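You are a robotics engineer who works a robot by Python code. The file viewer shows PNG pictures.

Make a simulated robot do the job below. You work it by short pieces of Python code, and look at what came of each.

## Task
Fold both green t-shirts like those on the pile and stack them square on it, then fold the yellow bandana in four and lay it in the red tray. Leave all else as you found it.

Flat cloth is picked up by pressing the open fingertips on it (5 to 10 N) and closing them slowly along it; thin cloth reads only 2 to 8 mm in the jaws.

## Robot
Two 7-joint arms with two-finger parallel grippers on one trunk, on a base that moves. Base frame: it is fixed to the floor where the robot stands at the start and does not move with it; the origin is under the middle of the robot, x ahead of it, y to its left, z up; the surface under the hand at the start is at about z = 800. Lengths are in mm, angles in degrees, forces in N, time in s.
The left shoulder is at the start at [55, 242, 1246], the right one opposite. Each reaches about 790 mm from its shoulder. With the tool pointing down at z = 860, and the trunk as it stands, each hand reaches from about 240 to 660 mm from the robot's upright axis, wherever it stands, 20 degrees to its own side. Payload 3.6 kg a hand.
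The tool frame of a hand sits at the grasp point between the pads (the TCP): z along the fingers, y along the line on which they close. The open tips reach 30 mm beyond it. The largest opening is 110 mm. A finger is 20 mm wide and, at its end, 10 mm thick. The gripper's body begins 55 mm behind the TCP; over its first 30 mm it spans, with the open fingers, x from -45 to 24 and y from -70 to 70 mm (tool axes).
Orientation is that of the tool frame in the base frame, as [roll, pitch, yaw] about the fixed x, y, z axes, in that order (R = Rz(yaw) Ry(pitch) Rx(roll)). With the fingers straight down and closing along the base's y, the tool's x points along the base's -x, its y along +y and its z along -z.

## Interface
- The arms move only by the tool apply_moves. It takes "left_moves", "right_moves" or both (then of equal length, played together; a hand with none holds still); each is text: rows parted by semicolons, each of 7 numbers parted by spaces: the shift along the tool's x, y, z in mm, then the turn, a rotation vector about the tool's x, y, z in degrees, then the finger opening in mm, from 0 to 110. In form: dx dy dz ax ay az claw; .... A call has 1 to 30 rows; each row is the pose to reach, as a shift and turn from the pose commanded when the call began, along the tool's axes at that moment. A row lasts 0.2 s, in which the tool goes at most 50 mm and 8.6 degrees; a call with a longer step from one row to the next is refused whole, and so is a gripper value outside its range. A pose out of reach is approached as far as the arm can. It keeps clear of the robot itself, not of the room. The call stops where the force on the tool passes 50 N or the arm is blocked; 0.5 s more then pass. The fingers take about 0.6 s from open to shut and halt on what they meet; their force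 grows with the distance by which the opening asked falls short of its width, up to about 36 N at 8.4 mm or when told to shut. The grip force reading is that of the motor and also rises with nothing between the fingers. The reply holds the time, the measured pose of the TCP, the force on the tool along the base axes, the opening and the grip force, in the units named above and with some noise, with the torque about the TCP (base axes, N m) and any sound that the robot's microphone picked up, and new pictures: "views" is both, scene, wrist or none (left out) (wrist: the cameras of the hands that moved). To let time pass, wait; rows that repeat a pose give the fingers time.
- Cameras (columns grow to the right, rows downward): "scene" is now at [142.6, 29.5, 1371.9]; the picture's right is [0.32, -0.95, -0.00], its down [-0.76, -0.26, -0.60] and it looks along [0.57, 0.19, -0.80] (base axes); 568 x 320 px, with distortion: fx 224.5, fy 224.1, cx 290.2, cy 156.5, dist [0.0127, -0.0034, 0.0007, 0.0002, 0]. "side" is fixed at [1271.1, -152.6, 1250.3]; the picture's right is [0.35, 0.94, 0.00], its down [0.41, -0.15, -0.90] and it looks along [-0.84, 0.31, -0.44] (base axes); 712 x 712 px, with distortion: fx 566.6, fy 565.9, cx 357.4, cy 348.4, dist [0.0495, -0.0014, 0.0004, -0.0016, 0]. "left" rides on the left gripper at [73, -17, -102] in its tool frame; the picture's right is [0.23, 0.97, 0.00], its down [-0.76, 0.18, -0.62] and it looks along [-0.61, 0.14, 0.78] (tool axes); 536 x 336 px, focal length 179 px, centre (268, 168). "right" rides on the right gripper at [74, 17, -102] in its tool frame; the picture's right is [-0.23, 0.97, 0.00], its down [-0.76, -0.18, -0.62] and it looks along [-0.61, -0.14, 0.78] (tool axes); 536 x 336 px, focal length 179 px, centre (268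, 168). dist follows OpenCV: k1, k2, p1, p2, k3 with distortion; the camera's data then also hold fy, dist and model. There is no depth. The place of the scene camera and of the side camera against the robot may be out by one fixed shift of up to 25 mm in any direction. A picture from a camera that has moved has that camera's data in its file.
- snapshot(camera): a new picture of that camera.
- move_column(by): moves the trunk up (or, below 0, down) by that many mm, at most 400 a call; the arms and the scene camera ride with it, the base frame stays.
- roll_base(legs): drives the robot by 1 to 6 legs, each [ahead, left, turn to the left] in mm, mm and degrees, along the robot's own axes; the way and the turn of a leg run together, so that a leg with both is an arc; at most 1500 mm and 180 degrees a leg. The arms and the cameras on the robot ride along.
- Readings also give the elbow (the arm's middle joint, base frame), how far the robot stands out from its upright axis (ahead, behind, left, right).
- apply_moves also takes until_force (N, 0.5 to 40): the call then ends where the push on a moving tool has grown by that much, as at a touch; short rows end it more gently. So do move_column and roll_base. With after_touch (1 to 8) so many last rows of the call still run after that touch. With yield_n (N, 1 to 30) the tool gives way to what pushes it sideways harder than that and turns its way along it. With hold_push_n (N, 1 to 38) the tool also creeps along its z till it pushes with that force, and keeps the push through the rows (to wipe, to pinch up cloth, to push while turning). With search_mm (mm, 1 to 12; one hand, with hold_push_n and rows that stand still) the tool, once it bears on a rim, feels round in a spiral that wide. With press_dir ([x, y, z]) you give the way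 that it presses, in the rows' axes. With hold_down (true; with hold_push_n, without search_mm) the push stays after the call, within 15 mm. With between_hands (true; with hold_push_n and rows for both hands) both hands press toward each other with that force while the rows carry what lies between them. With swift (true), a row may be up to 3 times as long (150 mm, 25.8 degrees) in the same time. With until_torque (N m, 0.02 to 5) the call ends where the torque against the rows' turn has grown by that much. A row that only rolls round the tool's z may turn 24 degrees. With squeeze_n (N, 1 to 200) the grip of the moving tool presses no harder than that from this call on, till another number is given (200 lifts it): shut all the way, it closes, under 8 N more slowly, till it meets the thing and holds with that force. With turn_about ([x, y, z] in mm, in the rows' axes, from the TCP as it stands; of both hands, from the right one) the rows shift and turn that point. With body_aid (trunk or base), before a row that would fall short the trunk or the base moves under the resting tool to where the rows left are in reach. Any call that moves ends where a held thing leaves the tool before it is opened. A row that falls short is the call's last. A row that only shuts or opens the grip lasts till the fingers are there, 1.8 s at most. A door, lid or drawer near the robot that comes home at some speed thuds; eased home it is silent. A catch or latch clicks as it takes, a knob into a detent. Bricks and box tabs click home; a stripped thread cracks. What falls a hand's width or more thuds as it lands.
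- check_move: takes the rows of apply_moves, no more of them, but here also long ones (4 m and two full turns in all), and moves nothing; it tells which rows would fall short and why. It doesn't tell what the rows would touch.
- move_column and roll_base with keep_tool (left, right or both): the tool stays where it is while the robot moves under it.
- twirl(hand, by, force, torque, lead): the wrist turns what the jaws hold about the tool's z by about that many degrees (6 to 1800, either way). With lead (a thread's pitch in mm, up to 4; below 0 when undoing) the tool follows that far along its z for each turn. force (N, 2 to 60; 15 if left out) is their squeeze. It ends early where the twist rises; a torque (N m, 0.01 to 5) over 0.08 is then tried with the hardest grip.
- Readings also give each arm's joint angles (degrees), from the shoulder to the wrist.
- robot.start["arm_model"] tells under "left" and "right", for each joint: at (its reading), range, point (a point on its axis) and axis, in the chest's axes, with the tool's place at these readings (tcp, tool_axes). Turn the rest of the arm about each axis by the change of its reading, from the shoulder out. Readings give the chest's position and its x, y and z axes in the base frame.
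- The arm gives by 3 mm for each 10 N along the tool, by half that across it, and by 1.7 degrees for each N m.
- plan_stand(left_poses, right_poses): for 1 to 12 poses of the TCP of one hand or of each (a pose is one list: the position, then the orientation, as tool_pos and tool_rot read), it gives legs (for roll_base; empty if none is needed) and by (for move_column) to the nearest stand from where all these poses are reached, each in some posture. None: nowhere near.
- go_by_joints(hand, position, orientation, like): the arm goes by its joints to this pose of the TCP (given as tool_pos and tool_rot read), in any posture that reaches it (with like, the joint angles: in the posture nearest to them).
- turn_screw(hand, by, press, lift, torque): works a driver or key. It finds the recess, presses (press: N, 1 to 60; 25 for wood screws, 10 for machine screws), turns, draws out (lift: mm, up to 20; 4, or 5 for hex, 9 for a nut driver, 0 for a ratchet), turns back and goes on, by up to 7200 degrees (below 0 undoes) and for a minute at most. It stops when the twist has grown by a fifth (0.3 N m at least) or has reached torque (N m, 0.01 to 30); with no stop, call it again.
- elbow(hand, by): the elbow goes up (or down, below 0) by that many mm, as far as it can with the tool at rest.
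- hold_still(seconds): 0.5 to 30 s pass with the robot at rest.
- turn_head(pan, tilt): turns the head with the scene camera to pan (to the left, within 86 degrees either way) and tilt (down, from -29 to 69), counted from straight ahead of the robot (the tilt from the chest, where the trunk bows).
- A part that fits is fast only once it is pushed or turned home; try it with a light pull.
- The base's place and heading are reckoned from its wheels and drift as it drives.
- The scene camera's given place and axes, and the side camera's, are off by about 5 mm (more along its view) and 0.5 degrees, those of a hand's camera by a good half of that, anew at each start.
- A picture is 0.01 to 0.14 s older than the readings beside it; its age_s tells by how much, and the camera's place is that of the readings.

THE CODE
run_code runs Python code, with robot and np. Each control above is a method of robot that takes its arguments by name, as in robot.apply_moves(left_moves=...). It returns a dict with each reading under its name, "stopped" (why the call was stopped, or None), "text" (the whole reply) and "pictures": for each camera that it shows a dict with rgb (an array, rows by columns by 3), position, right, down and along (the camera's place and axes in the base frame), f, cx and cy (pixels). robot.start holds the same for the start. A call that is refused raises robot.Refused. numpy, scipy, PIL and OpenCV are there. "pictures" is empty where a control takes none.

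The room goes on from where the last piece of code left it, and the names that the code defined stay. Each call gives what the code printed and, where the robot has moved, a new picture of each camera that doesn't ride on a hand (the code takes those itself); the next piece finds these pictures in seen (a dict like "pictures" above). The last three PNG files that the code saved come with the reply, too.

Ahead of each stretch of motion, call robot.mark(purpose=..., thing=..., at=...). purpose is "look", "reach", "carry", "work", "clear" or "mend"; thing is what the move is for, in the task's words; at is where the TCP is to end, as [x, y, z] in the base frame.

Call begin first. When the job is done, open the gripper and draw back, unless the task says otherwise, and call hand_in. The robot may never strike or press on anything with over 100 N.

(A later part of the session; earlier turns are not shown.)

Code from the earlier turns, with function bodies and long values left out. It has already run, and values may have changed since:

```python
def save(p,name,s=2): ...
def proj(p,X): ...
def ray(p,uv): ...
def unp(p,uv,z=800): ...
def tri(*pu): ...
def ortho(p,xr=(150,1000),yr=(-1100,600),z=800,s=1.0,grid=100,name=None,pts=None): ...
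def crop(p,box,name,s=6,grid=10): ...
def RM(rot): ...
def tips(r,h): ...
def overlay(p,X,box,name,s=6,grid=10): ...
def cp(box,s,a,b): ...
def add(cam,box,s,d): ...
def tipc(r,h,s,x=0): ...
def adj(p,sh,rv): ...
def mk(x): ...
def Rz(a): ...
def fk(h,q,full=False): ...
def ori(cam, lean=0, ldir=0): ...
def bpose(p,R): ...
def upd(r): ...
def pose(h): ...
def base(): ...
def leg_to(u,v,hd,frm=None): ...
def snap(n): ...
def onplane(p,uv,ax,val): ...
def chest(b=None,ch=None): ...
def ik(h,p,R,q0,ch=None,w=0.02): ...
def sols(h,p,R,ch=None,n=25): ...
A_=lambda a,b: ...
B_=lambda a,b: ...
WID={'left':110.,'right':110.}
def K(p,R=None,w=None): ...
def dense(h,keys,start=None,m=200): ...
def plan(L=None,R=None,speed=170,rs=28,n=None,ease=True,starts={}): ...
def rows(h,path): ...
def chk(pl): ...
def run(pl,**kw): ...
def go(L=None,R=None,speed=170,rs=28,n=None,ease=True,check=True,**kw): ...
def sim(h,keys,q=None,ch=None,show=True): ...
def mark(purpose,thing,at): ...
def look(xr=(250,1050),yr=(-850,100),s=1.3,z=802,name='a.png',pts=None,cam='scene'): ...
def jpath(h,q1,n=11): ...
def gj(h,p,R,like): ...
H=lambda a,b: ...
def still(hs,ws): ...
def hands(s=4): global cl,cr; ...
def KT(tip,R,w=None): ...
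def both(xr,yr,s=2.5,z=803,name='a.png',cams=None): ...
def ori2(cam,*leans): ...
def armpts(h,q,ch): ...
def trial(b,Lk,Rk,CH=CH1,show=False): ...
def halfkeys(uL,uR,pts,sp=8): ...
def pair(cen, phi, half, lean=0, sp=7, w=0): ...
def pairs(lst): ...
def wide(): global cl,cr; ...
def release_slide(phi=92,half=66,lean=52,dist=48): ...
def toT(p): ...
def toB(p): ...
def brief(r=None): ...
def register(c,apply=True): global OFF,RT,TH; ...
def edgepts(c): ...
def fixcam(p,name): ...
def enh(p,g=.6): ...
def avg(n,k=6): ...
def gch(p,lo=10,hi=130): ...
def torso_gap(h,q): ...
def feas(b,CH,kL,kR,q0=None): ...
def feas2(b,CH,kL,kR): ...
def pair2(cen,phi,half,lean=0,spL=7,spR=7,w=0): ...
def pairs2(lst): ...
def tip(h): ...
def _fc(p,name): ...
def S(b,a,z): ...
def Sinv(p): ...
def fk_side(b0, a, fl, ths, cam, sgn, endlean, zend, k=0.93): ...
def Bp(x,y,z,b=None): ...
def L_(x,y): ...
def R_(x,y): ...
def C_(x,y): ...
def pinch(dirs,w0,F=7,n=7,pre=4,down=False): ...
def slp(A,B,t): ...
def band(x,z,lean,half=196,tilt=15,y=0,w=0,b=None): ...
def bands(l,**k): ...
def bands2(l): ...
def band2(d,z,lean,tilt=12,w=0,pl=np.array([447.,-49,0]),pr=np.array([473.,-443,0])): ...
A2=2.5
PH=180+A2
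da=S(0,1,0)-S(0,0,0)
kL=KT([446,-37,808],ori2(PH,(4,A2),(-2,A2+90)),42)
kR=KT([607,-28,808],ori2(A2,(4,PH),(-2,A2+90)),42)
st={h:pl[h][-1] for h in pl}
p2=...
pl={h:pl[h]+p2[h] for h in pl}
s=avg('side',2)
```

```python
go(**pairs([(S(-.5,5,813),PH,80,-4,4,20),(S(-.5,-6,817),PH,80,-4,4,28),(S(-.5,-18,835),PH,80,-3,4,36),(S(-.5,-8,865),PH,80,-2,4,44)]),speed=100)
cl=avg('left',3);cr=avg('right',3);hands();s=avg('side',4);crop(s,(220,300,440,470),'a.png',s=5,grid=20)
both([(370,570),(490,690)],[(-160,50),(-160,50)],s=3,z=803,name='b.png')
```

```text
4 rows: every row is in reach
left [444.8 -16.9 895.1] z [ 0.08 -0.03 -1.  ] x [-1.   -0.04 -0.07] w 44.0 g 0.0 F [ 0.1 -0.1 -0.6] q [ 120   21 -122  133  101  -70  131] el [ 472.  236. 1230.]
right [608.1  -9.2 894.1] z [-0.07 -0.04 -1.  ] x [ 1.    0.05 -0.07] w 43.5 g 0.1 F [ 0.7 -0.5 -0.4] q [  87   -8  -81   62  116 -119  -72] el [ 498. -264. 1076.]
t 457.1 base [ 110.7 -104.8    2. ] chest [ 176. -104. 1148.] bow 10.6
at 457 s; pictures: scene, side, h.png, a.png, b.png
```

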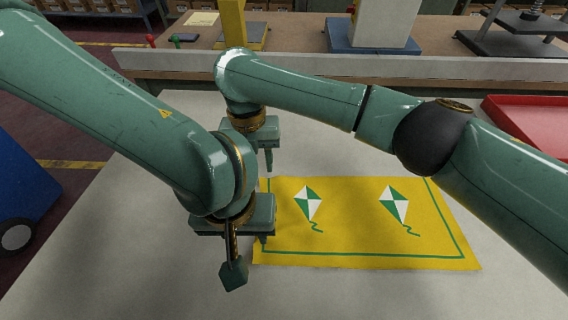

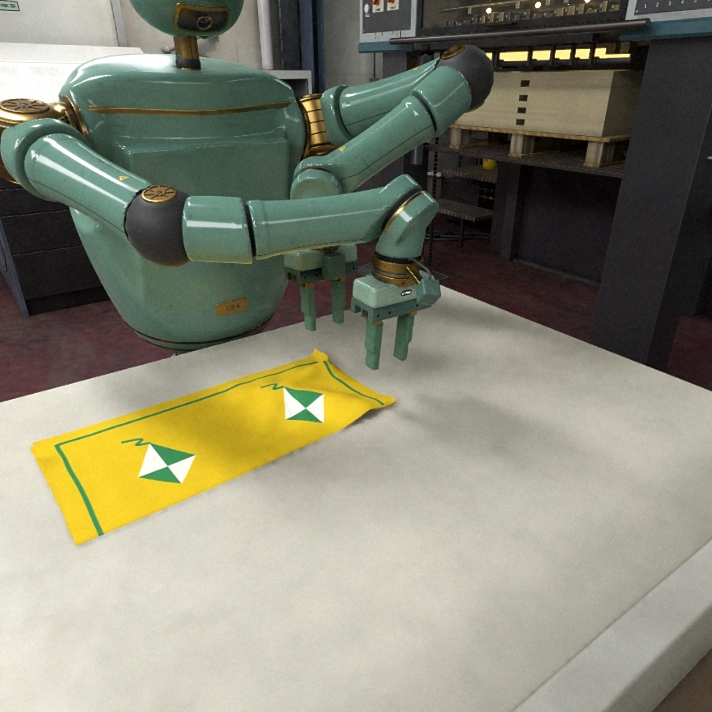

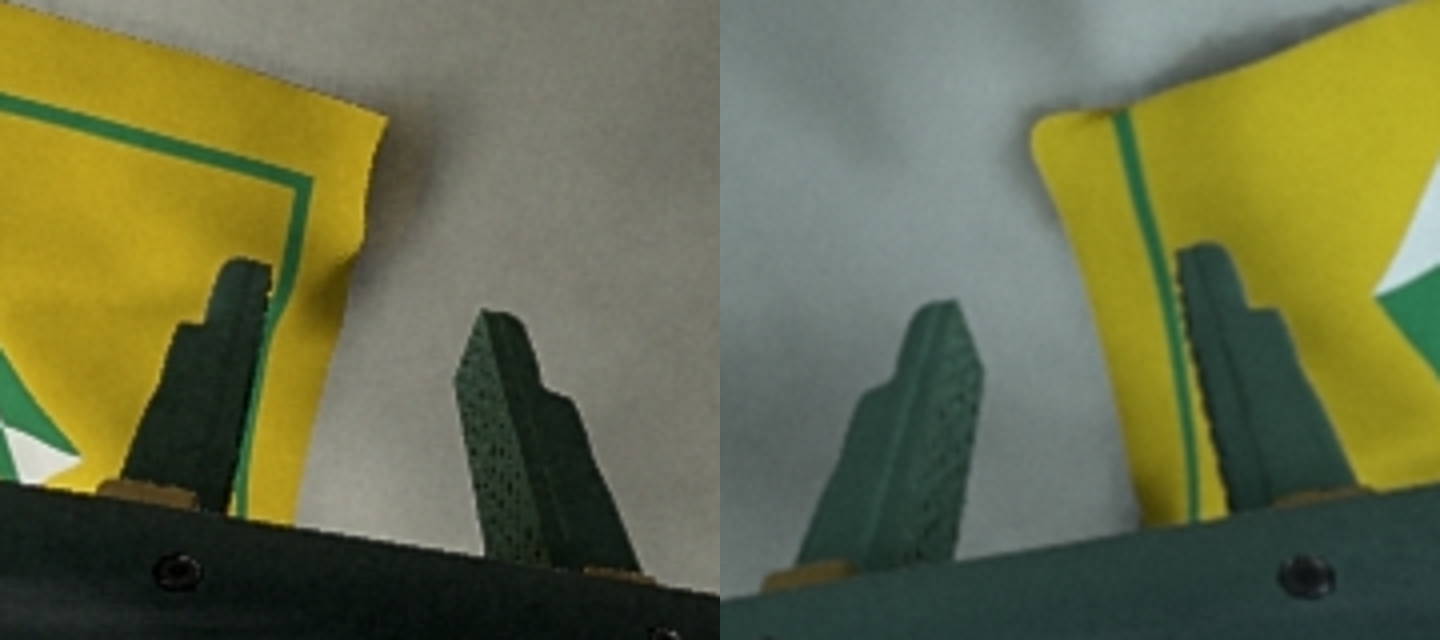

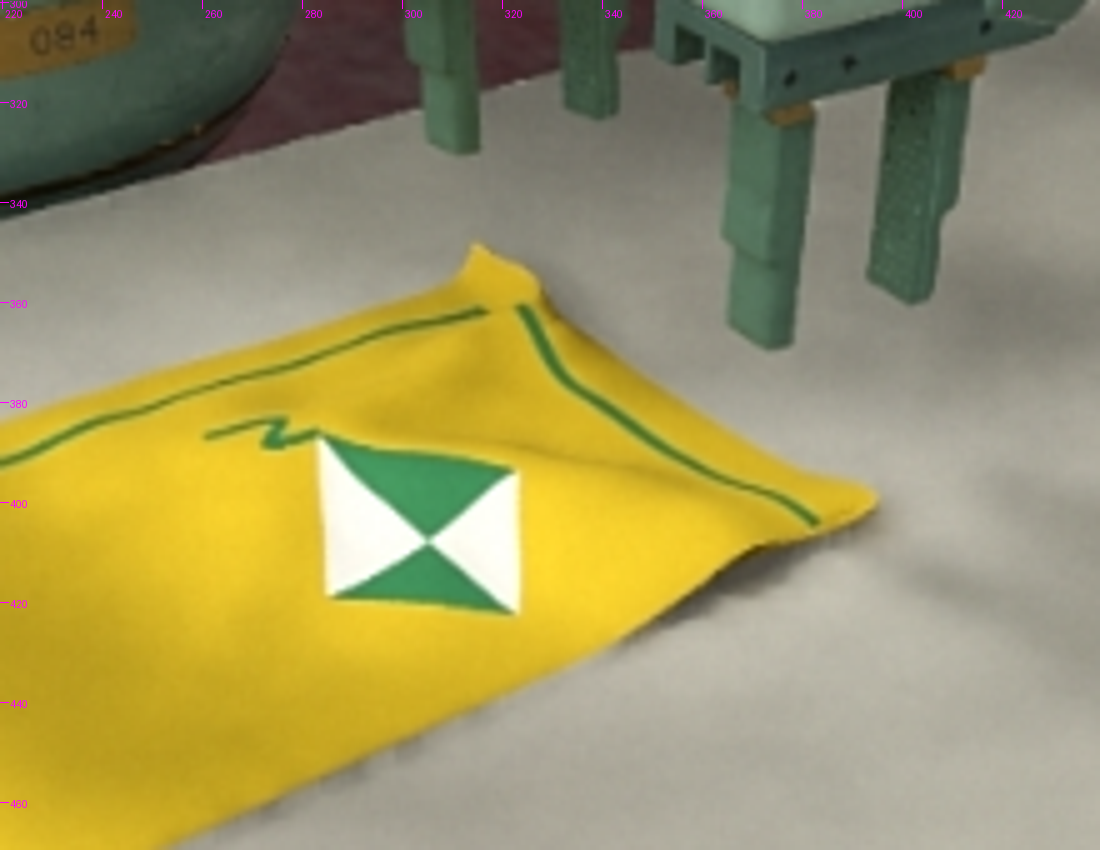

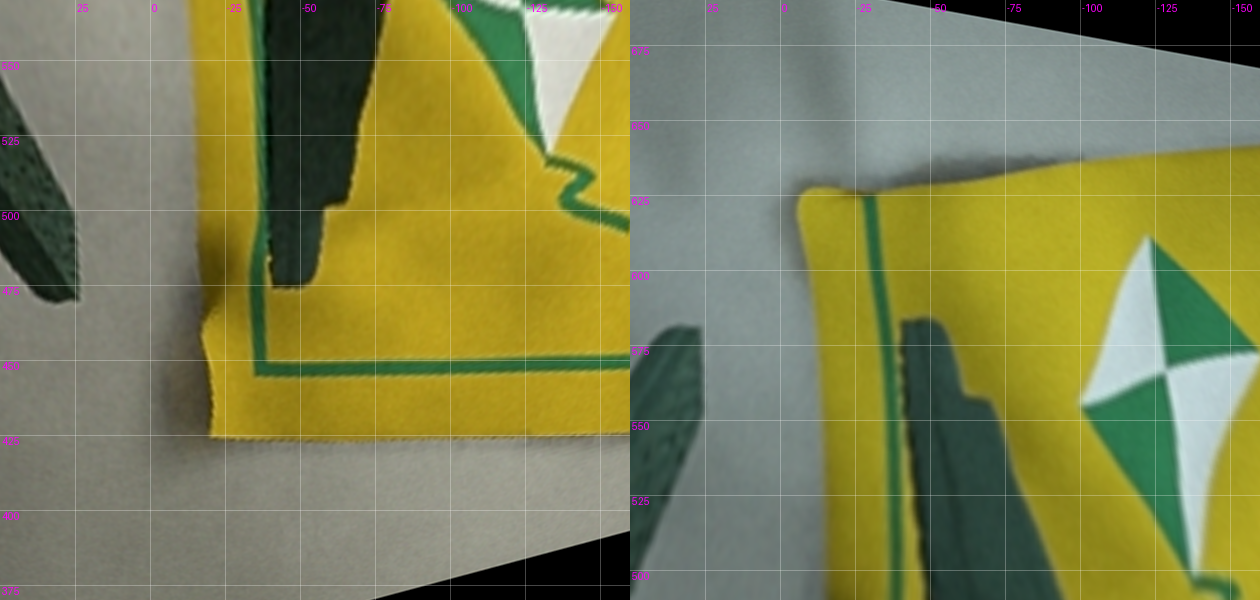

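```python
mark('reach','yellow bandana: right end of the half-folded cloth',S(0,420,838))
bp=S(-426,305,0);r=upd(robot.roll_base(legs=[leg_to(bp[0],bp[1],2.0)]));brief(r)
go(**pairs([(S(-2,418,865),PH,80,2,4,44)]),speed=200)
c=snap('scene');register(c);c=look(xr=(350,750),yr=(-550,50),s=1.8,name='a.png')
cl=avg('left',2);cr=avg('right',2);hands();print(base(),tip('left'),tip('right'))
both([(380,560),(510,690)],[(-540,-360),(-540,-360)],s=3.3,z=803,name='b.png')
```

```text
left [ 446.9 -262.3  895.2] z [ 0.08 -0.03 -1.  ] x [-1.   -0.04 -0.07] w 44.0 g 0.1 F [ 0.1 -0.  -0.3] q [ 120   21 -122  133  101  -70  131] el [ 475.  -10. 1230.]
right [ 609.8 -255.9  894.3] z [-0.07 -0.04 -1.  ] x [ 1.    0.04 -0.07] w 43.5 g 0.1 F [ 0.2 -0.5 -0.5] q [  87   -8  -81   62  116 -119  -71] el [ 499. -510. 1076.]
t 459.3 base [ 111.3 -347.     1.4] chest [ 177. -348. 1148.] bow 10.6
6 rows: every row is in reach
left [ 460.6 -444.5  894.9] z [ 0.06  0.04 -1.  ] x [-1.   -0.04 -0.07] w 44.0 g 0.0 F [ 0.2 -0.1 -0.2] q [ 117  -13 -113   99  121  -76  129] el [ 481. -195. 1216.]
right [ 624.9 -436.6  894.8] z [-0.07  0.03 -1.  ] x [ 1.    0.05 -0.07] w 43.5 g 0.1 F [ 0.4 -0.4 -0.6] q [  83   25  -76   91  119 -119  -78] el [ 489. -689. 1061.]
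t 460.9 base [ 111.3 -347.     1.4] chest [ 177. -348. 1148.] bow 10.6
reg [ 0.5  11.06  0.23] {'near': (0, 0.0), 'far': (19, 0.2), 'left': (3, -0.1), 'right': (0, 0.0)}
[ 113.22 -335.49    1.67] [ 464.84 -430.45  864.98] [ 624.99 -422.03  864.9 ]
at 461 s; pictures: scene, side, a.png, h.png, b.png
```

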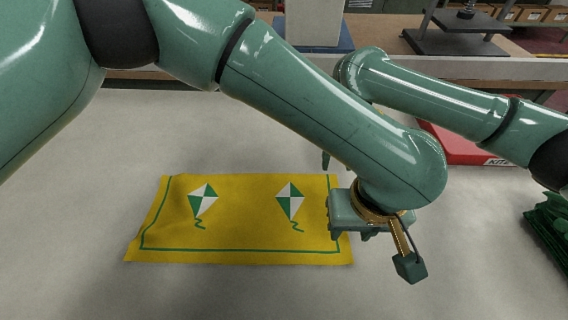

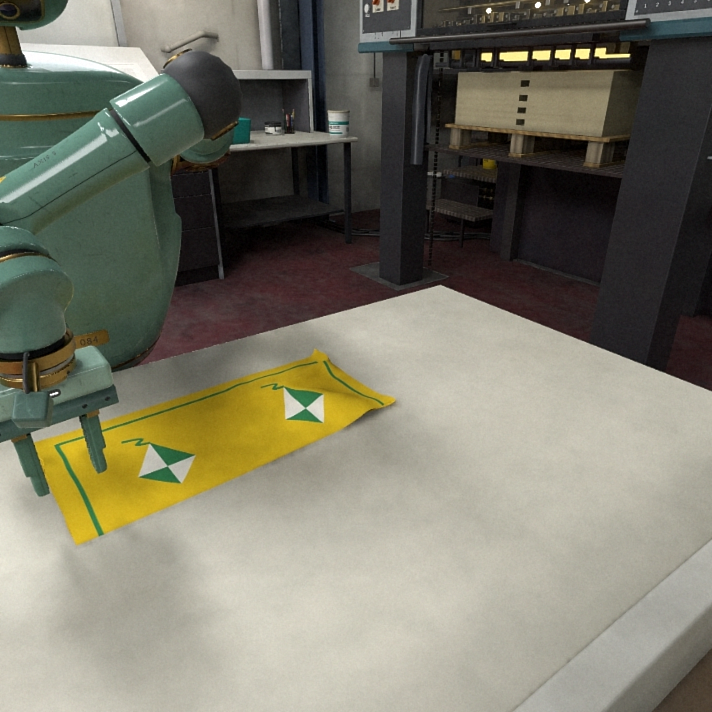

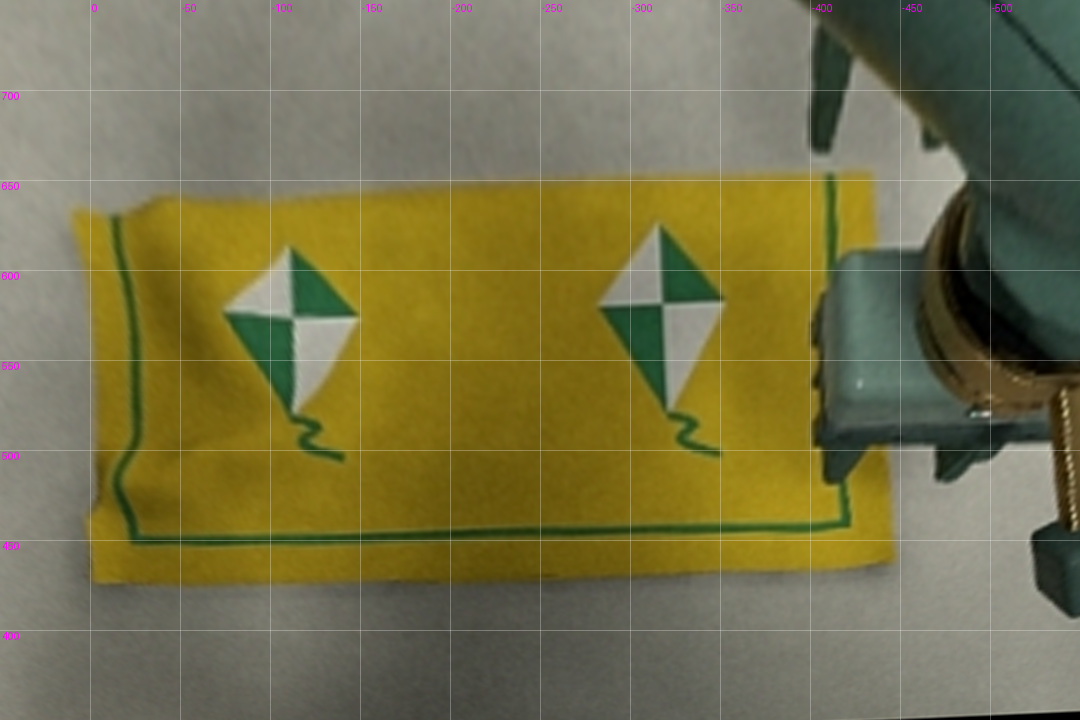

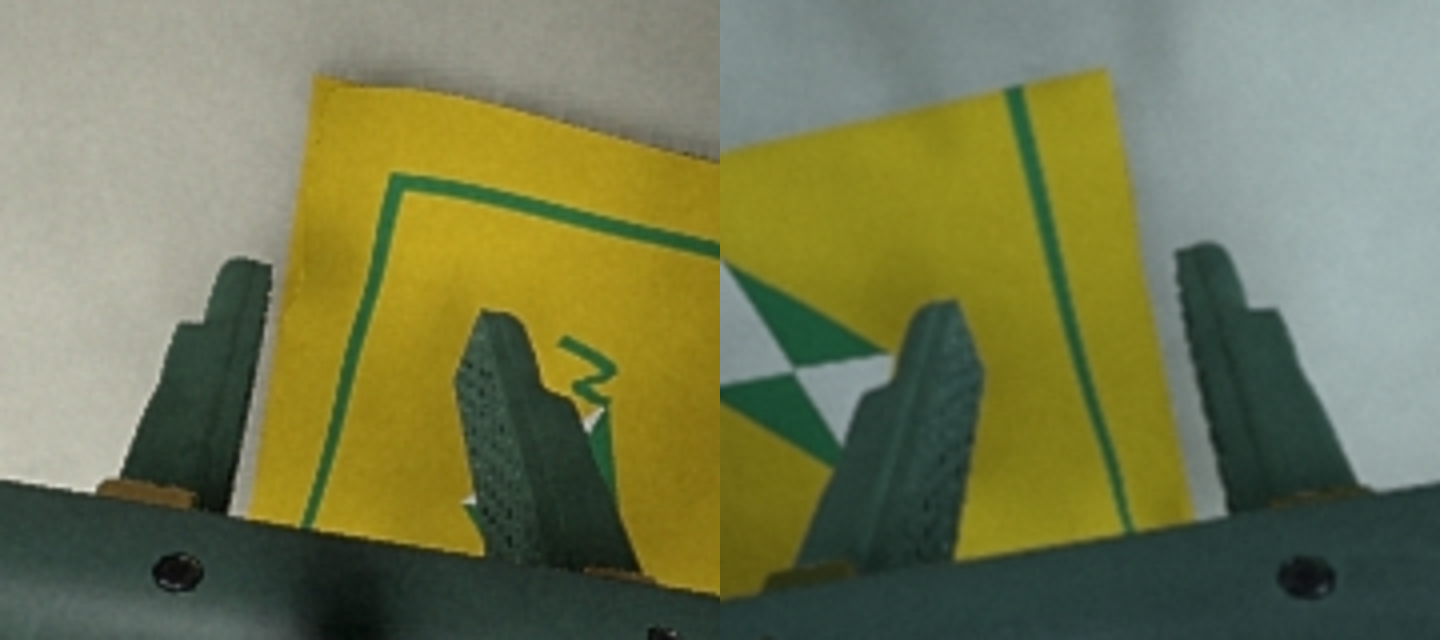

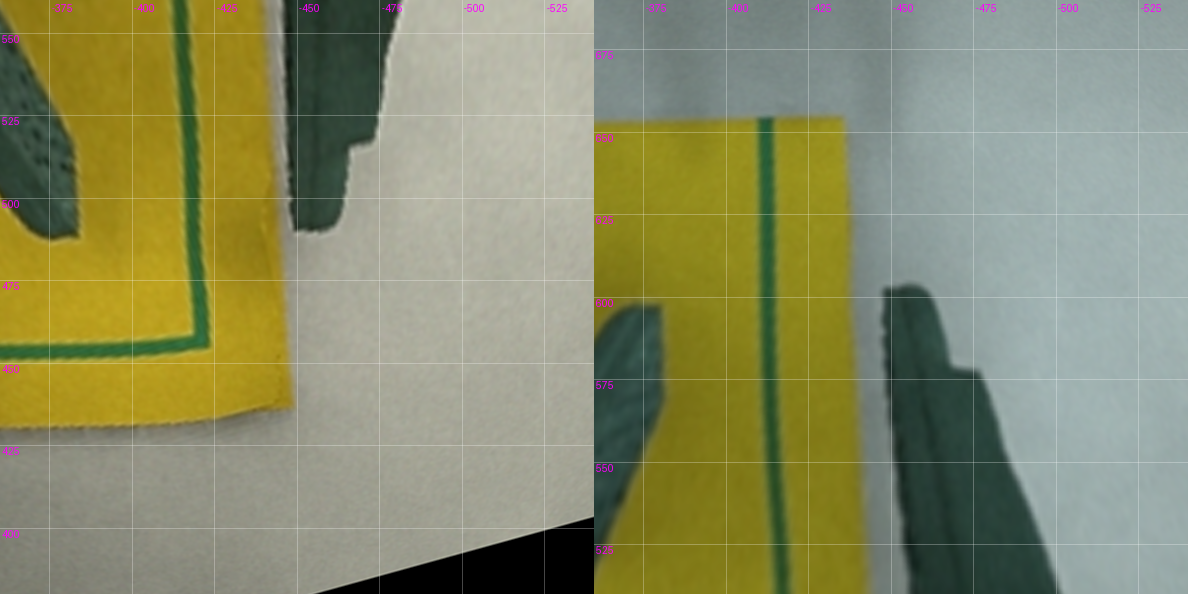

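```python
H2=np.array([533.,3,0]);A2=2.3;PH=180+A2;da=S(0,1,0)-S(0,0,0)
kL=KT([464,-432,808],ori2(PH,(4,A2),(1.5,A2+90)),50);kR=KT([626,-422,808],ori2(A2,(4,PH),(1.5,A2+90)),50)
go(L=[kL],R=[kR],speed=100)
pl={}
for h in('left','right'):
    p,R=pose(h);ws=[50]*4+[43,36,29,22,15,8,0,0,0]
    pl[h]=[(p-da*min(50-x,46)/2,R,x) for x in ws]
r=upd(robot.apply_moves(**{h+'_moves':rows(h,p) for h,p in pl.items()},hold_push_n=7));WID['left']=WID['right']=0.;brief(r)
hands();print(Sinv(tip('left')),Sinv(tip('right')),tip('left'),tip('right'))
s=avg('side',2);crop(s,(0,380,220,570),'a.png',s=5,grid=20)
```

```text
4 rows: every row is in reach
left [ 462.4 -432.6  838. ] z [ 0.07  0.03 -1.  ] x [-1.   -0.04 -0.07] w 50.2 g 0.0 F [ 0.  -0.4 -0.1] q [ 108  -15 -117   96  111  -74  131] el [ 488. -188. 1168.]
right [ 628.9 -423.   837.7] z [-0.07  0.02 -1.  ] x [ 1.    0.04 -0.07] w 50.5 g 0.0 F [ 0.2 -0.5 -0.6] q [  76   24  -76   87  109 -114  -83] el [ 482. -668. 1027.]
t 462.1 base [ 113.2 -335.5    1.7] chest [ 179. -336. 1148.] bow 10.6
left [ 461.5 -410.8  833.7] z [ 0.07  0.03 -1.  ] x [-1.   -0.03 -0.07] w 6.5 g 27.1 F [ 0.3 -1.7  6.4] q [ 108  -11 -119  100  109  -73  132] el [ 493. -171. 1170.]
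right [ 627.  -400.1  834.3] z [-0.06  0.03 -1.  ] x [ 1.    0.04 -0.06] w 8.6 g 3.9 F [ 0.7 -1.9  6.6] q [  76   20  -76   85  107 -113  -82] el [ 485. -651. 1024.]
t 464.9 base [ 113.2 -335.5    1.7] chest [ 178. -336. 1148.] bow 10.6
[-85.8 409.8] [ 75.9 405.6] [ 463.71 -409.93  803.79] [ 625.14 -399.23  804.37]
at 465 s; pictures: scene, side, h.png, a.png
```

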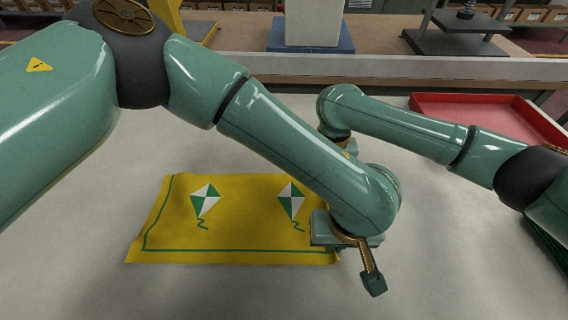

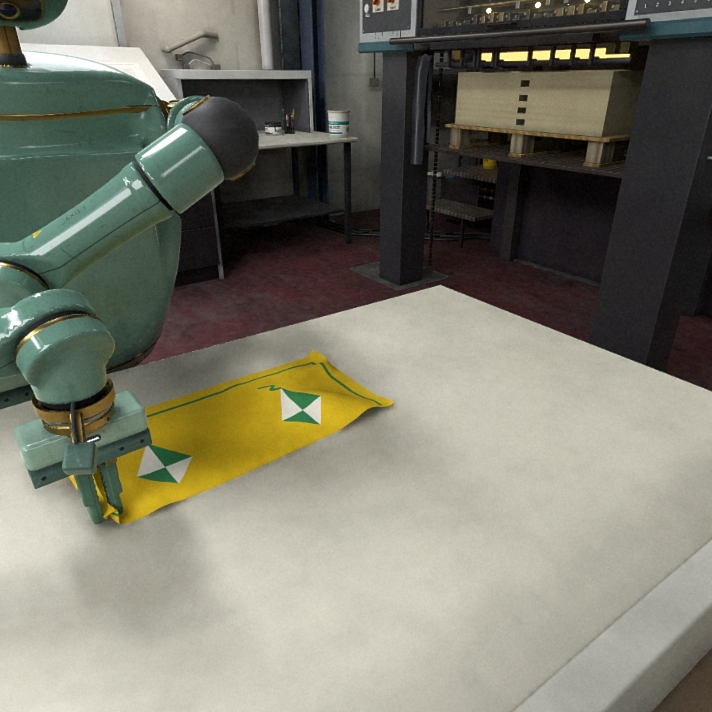

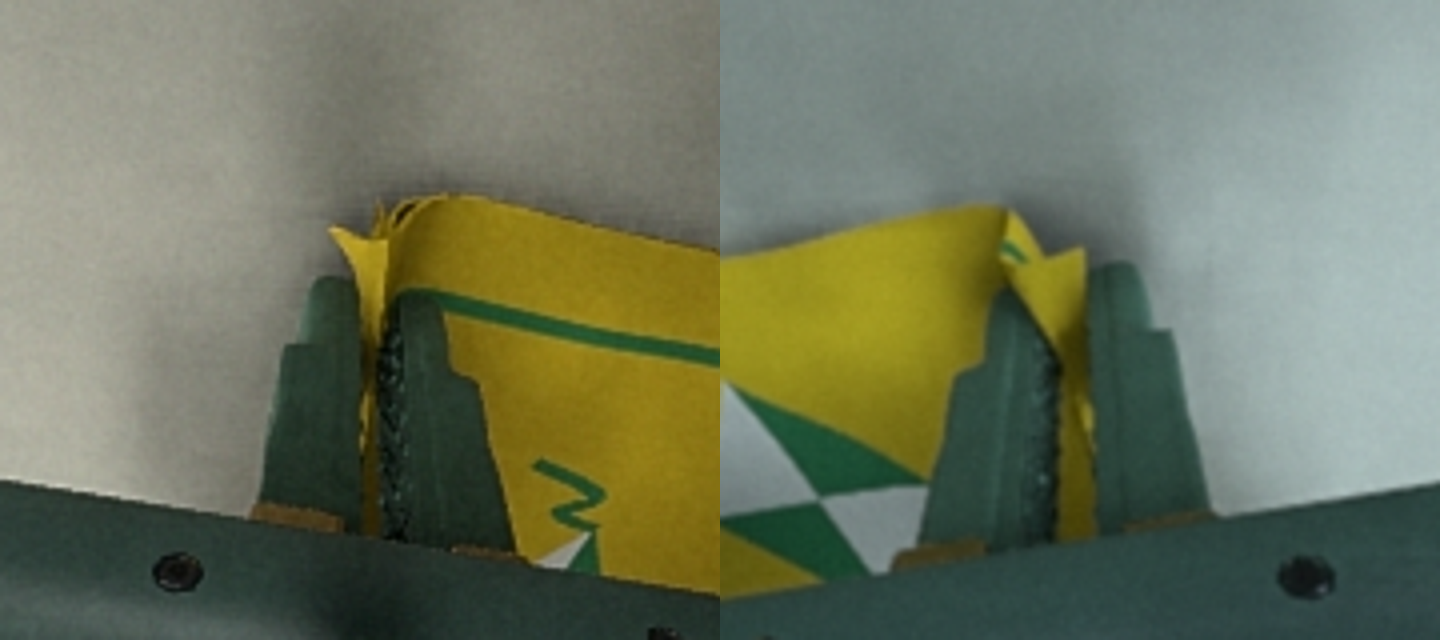

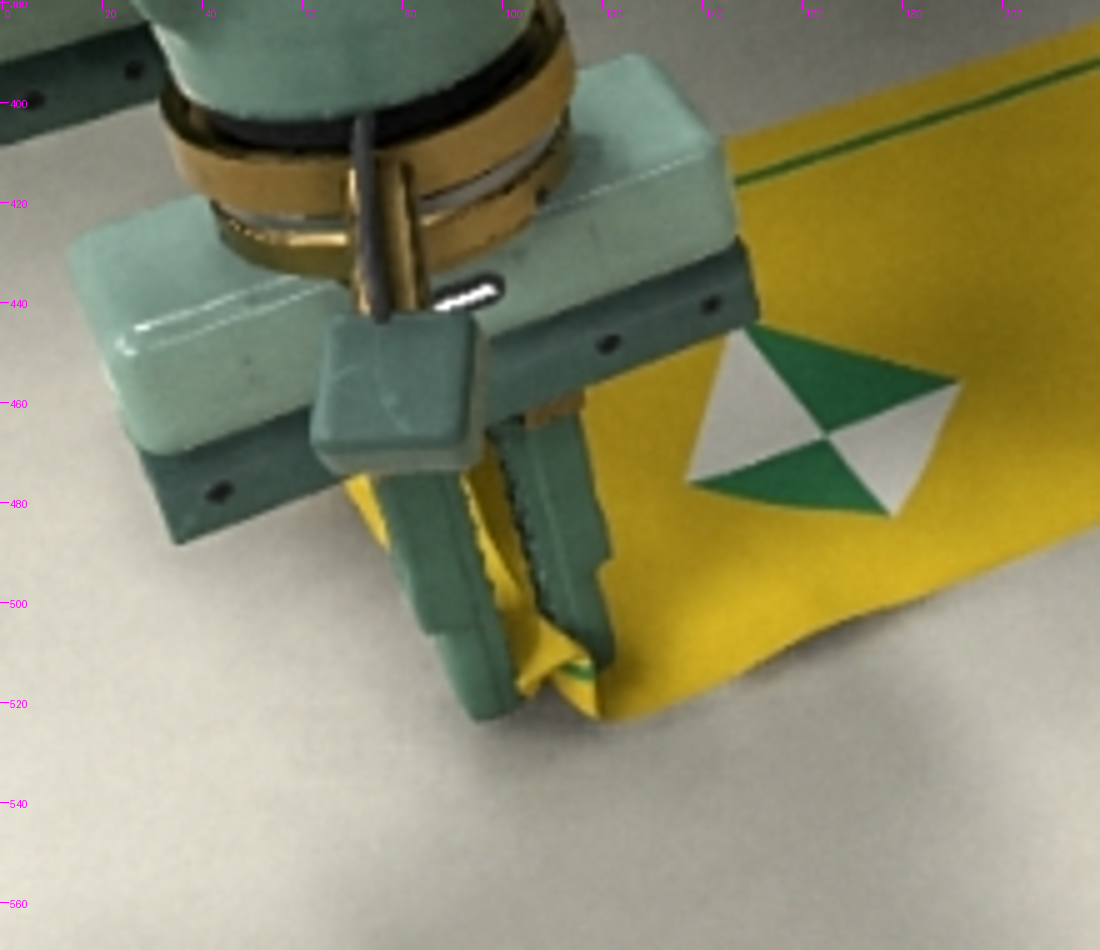

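```python
r=upd(robot.apply_moves(left_moves='0 0 0 0 0 0 0;0 0 0 0 0 0 0',right_moves='0 0 0 0 0 0 0;0 0 0 0 0 0 0'));brief(r);print(r['text'][:600])
hands()
```

```text
left [ 461.5 -410.8  833.8] z [ 0.07  0.03 -1.  ] x [-1.   -0.03 -0.07] w 6.5 g 27.4 F [ 0.2 -1.5  5.9] q [ 108  -11 -119  100  109  -73  132] el [ 493. -171. 1170.]
right [ 627.  -400.1  834.3] z [-0.06  0.03 -1.  ] x [ 1.    0.04 -0.06] w 8.6 g 4.4 F [ 0.5 -1.9  7.1] q [  76   21  -76   85  107 -113  -82] el [ 486. -652. 1024.]
t 465.4 base [ 113.2 -335.5    1.7] chest [ 179. -337. 1148.] bow 10.6
time_s: 465.4
left_tool_pos: [551.5, -319.3, 833.8]
left_tool_rot: [178.4, 4.2, -167.0]
left_force: [0.5, -1.4, 5.9]
left_mean force: [0.46, -1.6, 5.89]
left_moment: [0.02, 0.06, -0.03]
left_width: 6.5
left_grip_force: 27.4
left_joint angles: [107.9, -11.4, -118.7, 100.1, 108.9, -73.2, 131.5]
left_elbow: [536.9, -77.8, 1170.1]
right_tool_pos: [711.8, -277.1, 834.3]
right_tool_rot: [-178.2, 3.4, 13.5]
right_force: [0.9, -1.8, 7.1]
right_mean force: [0.81, -1.91, 7.27]
right_moment: [0.06, -0.04, -0.03]
right_width: 8.6
right_grip_force: 4.4
right_joint angles: [75.6, 20.6, -76.1, 85.4, 107.3, -
at 465 s; pictures: scene, side, h.png
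```

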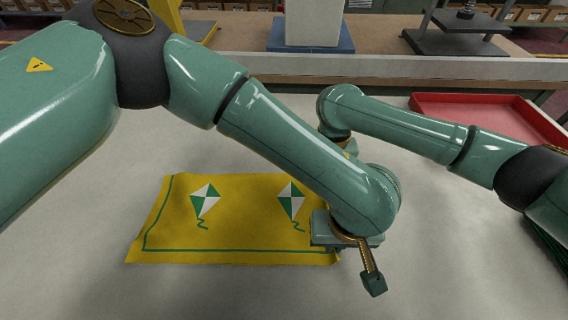

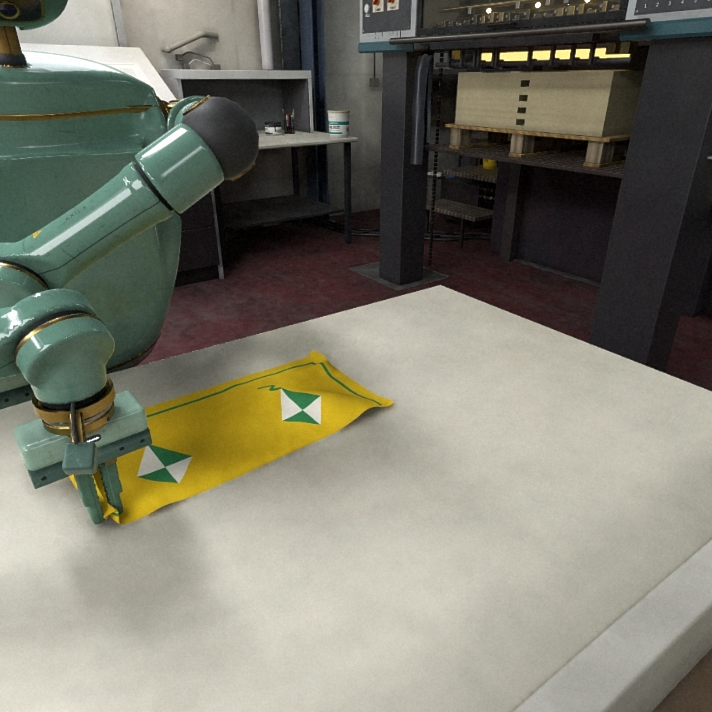

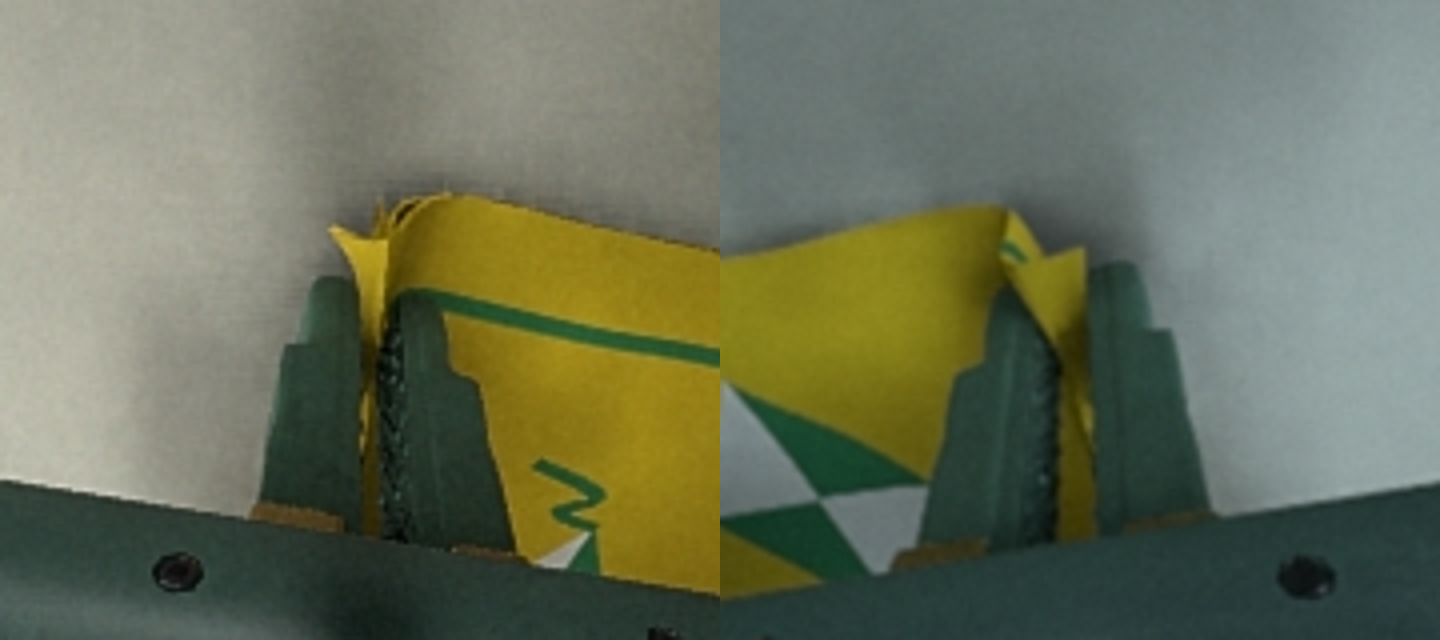

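```python
m='0 0 -2 0 0 0 0;0 0 -3.2 0 0 0 0;0 0 -3.2 0 0 0 0;0 0 -3.2 0 0 0 0'
r=upd(robot.apply_moves(left_moves=m,right_moves=m));brief(r)
hands()
```

```text
left [ 461.8 -409.2  834. ] z [ 0.07  0.03 -1.  ] x [-1.   -0.04 -0.07] w 6.5 g 26.5 F [ 0.  -0.5  0.9] q [ 108  -11 -119  100  109  -73  132] el [ 494. -170. 1171.]
right [ 627.1 -400.   834.6] z [-0.06  0.03 -1.  ] x [ 1.    0.04 -0.06] w 8.9 g 4.9 F [-0.3 -0.4  1.2] q [  76   21  -76   85  108 -113  -82] el [ 486. -651. 1024.]
t 466.3 base [ 113.2 -335.5    1.7] chest [ 179. -336. 1148.] bow 10.6
at 466 s; pictures: scene, side, h.png
```

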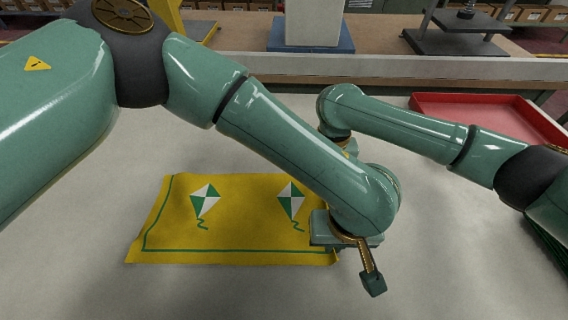

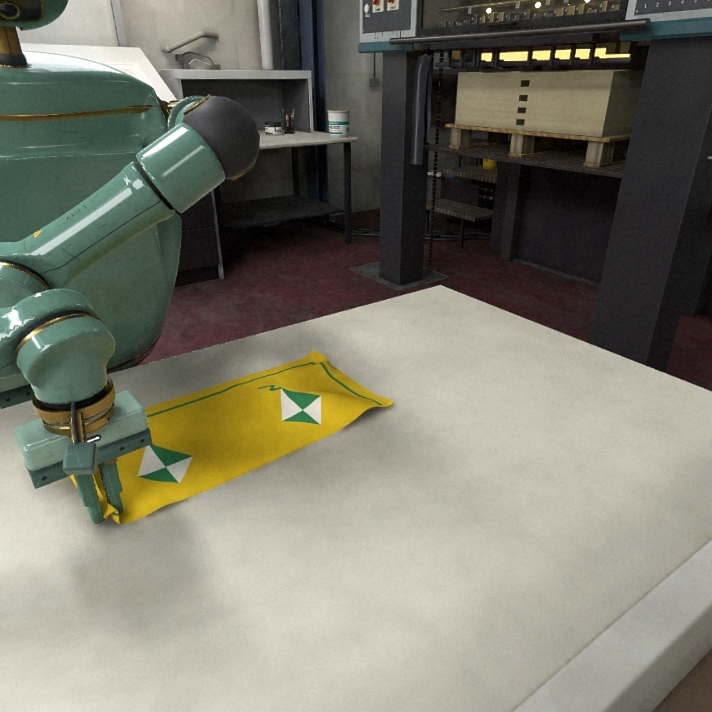

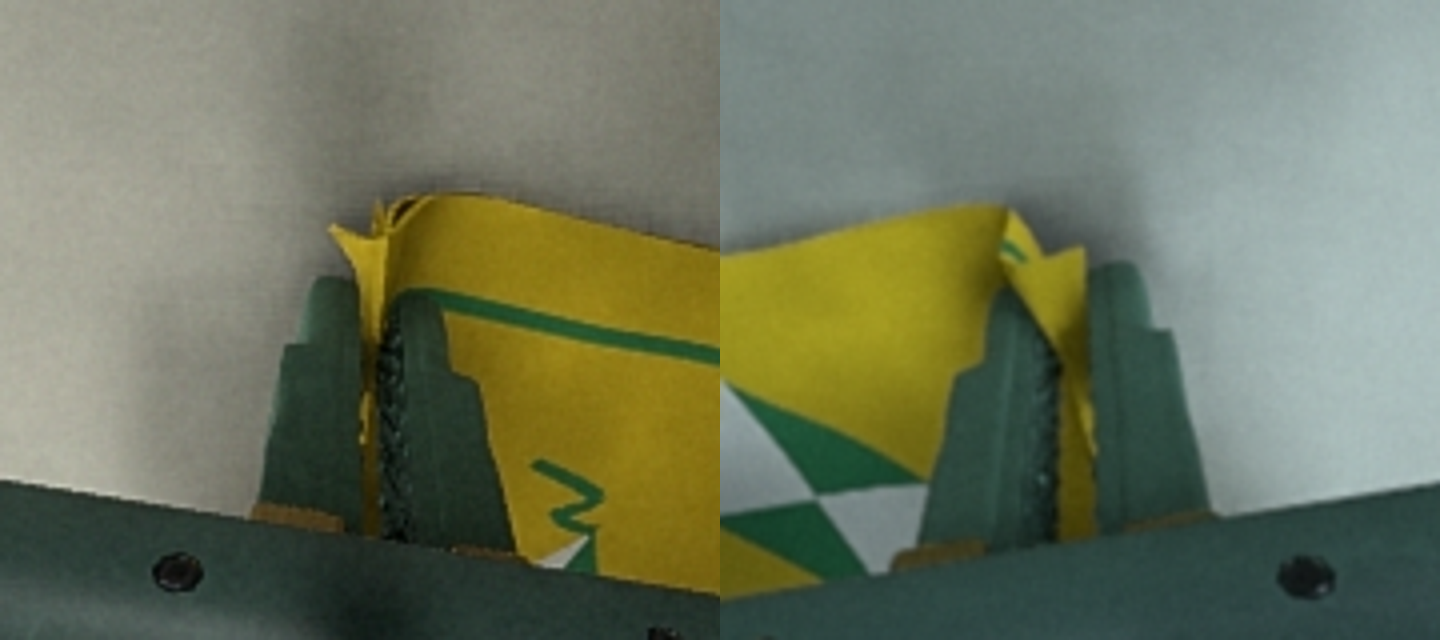

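```python
r=upd(robot.apply_moves(right_moves='0 0 0 0 0 0 4.5;0 0 0 0 0 0 0;0 0 0 0 0 0 0'));brief(r)
hands()
```

```text
left [ 461.8 -409.3  833.9] z [ 0.07  0.03 -1.  ] x [-1.   -0.04 -0.07] w 6.5 g 26.7 F [ 0.  -0.3  1.2] q [ 108  -11 -119  100  109  -73  132] el [ 494. -170. 1170.]
right [ 627.2 -400.   834.7] z [-0.07  0.02 -1.  ] x [ 1.    0.04 -0.06] w 6.2 g 36.1 F [-0.1 -0.3  0.8] q [  76   20  -76   85  108 -114  -81] el [ 487. -650. 1025.]
t 467.5 base [ 113.2 -335.5    1.7] chest [ 179. -336. 1148.] bow 10.6
at 468 s; pictures: scene, side, h.png
```

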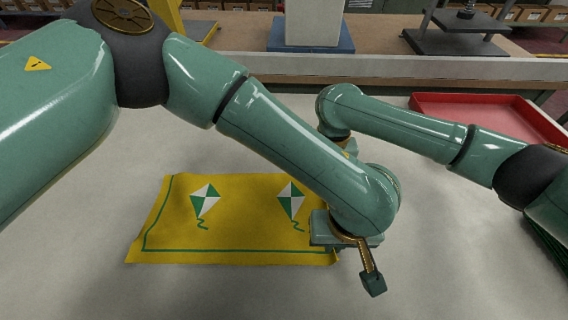

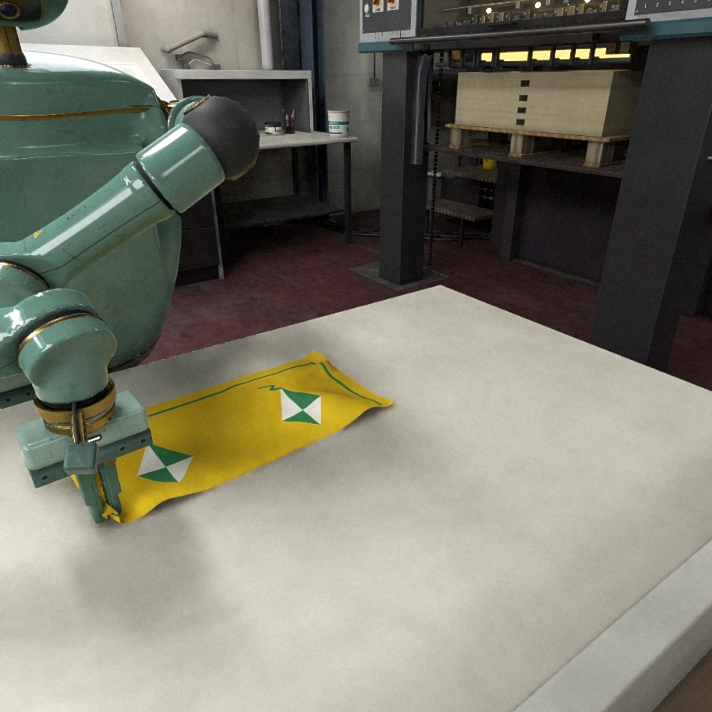

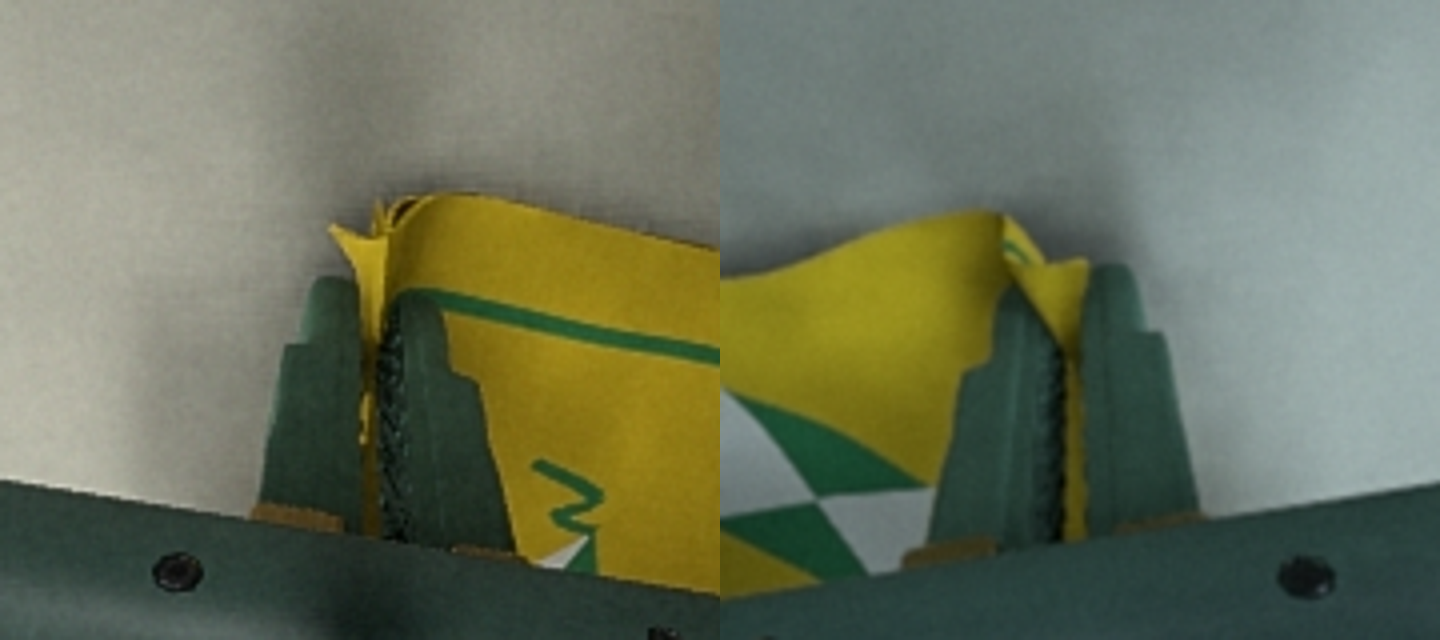

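```python
mark('work','yellow bandana: fold it in half again',S(-3,40,845))
keys=[(S(-5,406,816),PH,81,1.5,4,0),(S(-5,394,845),PH,81,0,4,0),(S(-5,365,878),PH,81,-3,4,0),(S(-4,325,899),PH,81,-6,4,0)]
go(**pairs(keys),speed=110)
wide();s=avg('side',2);crop(s,(0,300,420,570),'a.png',s=3,grid=20)
print('laying poses after a 250 roll:');chk(plan(**pairs([(S(-4,300,860),PH,81,-12,4,0),(S(-4,290,815),PH,81,-18,4,0),(S(-4,280,820),PH,81,-14,4,24),(S(-4,250,820),PH,81,-6,4,26),(S(-4,250,870),PH,81,0,4,40)])))
```

```text
7 rows: every row is in reach
left [ 459.  -322.1  928.2] z [ 0.07 -0.1  -0.99] x [-1.   -0.05 -0.07] w 6.5 g 26.9 F [ 0.1 -0.2  0. ] q [ 120   12 -113  125  109  -71  130] el [ 485.  -43. 1239.]
right [ 624.9 -315.6  928.8] z [-0.07 -0.11 -0.99] x [ 1.    0.03 -0.07] w 5.9 g 35.5 F [ 0.1 -0.6 -0.9] q [  92    4  -83   74  126 -125  -67] el [ 516. -558. 1104.]
t 469.5 base [ 113.2 -335.5    1.7] chest [ 179. -336. 1148.] bow 10.6
laying poses after a 250 roll:
8 rows: every row is in reach
at 470 s; pictures: scene, side, h.png, a.png
```

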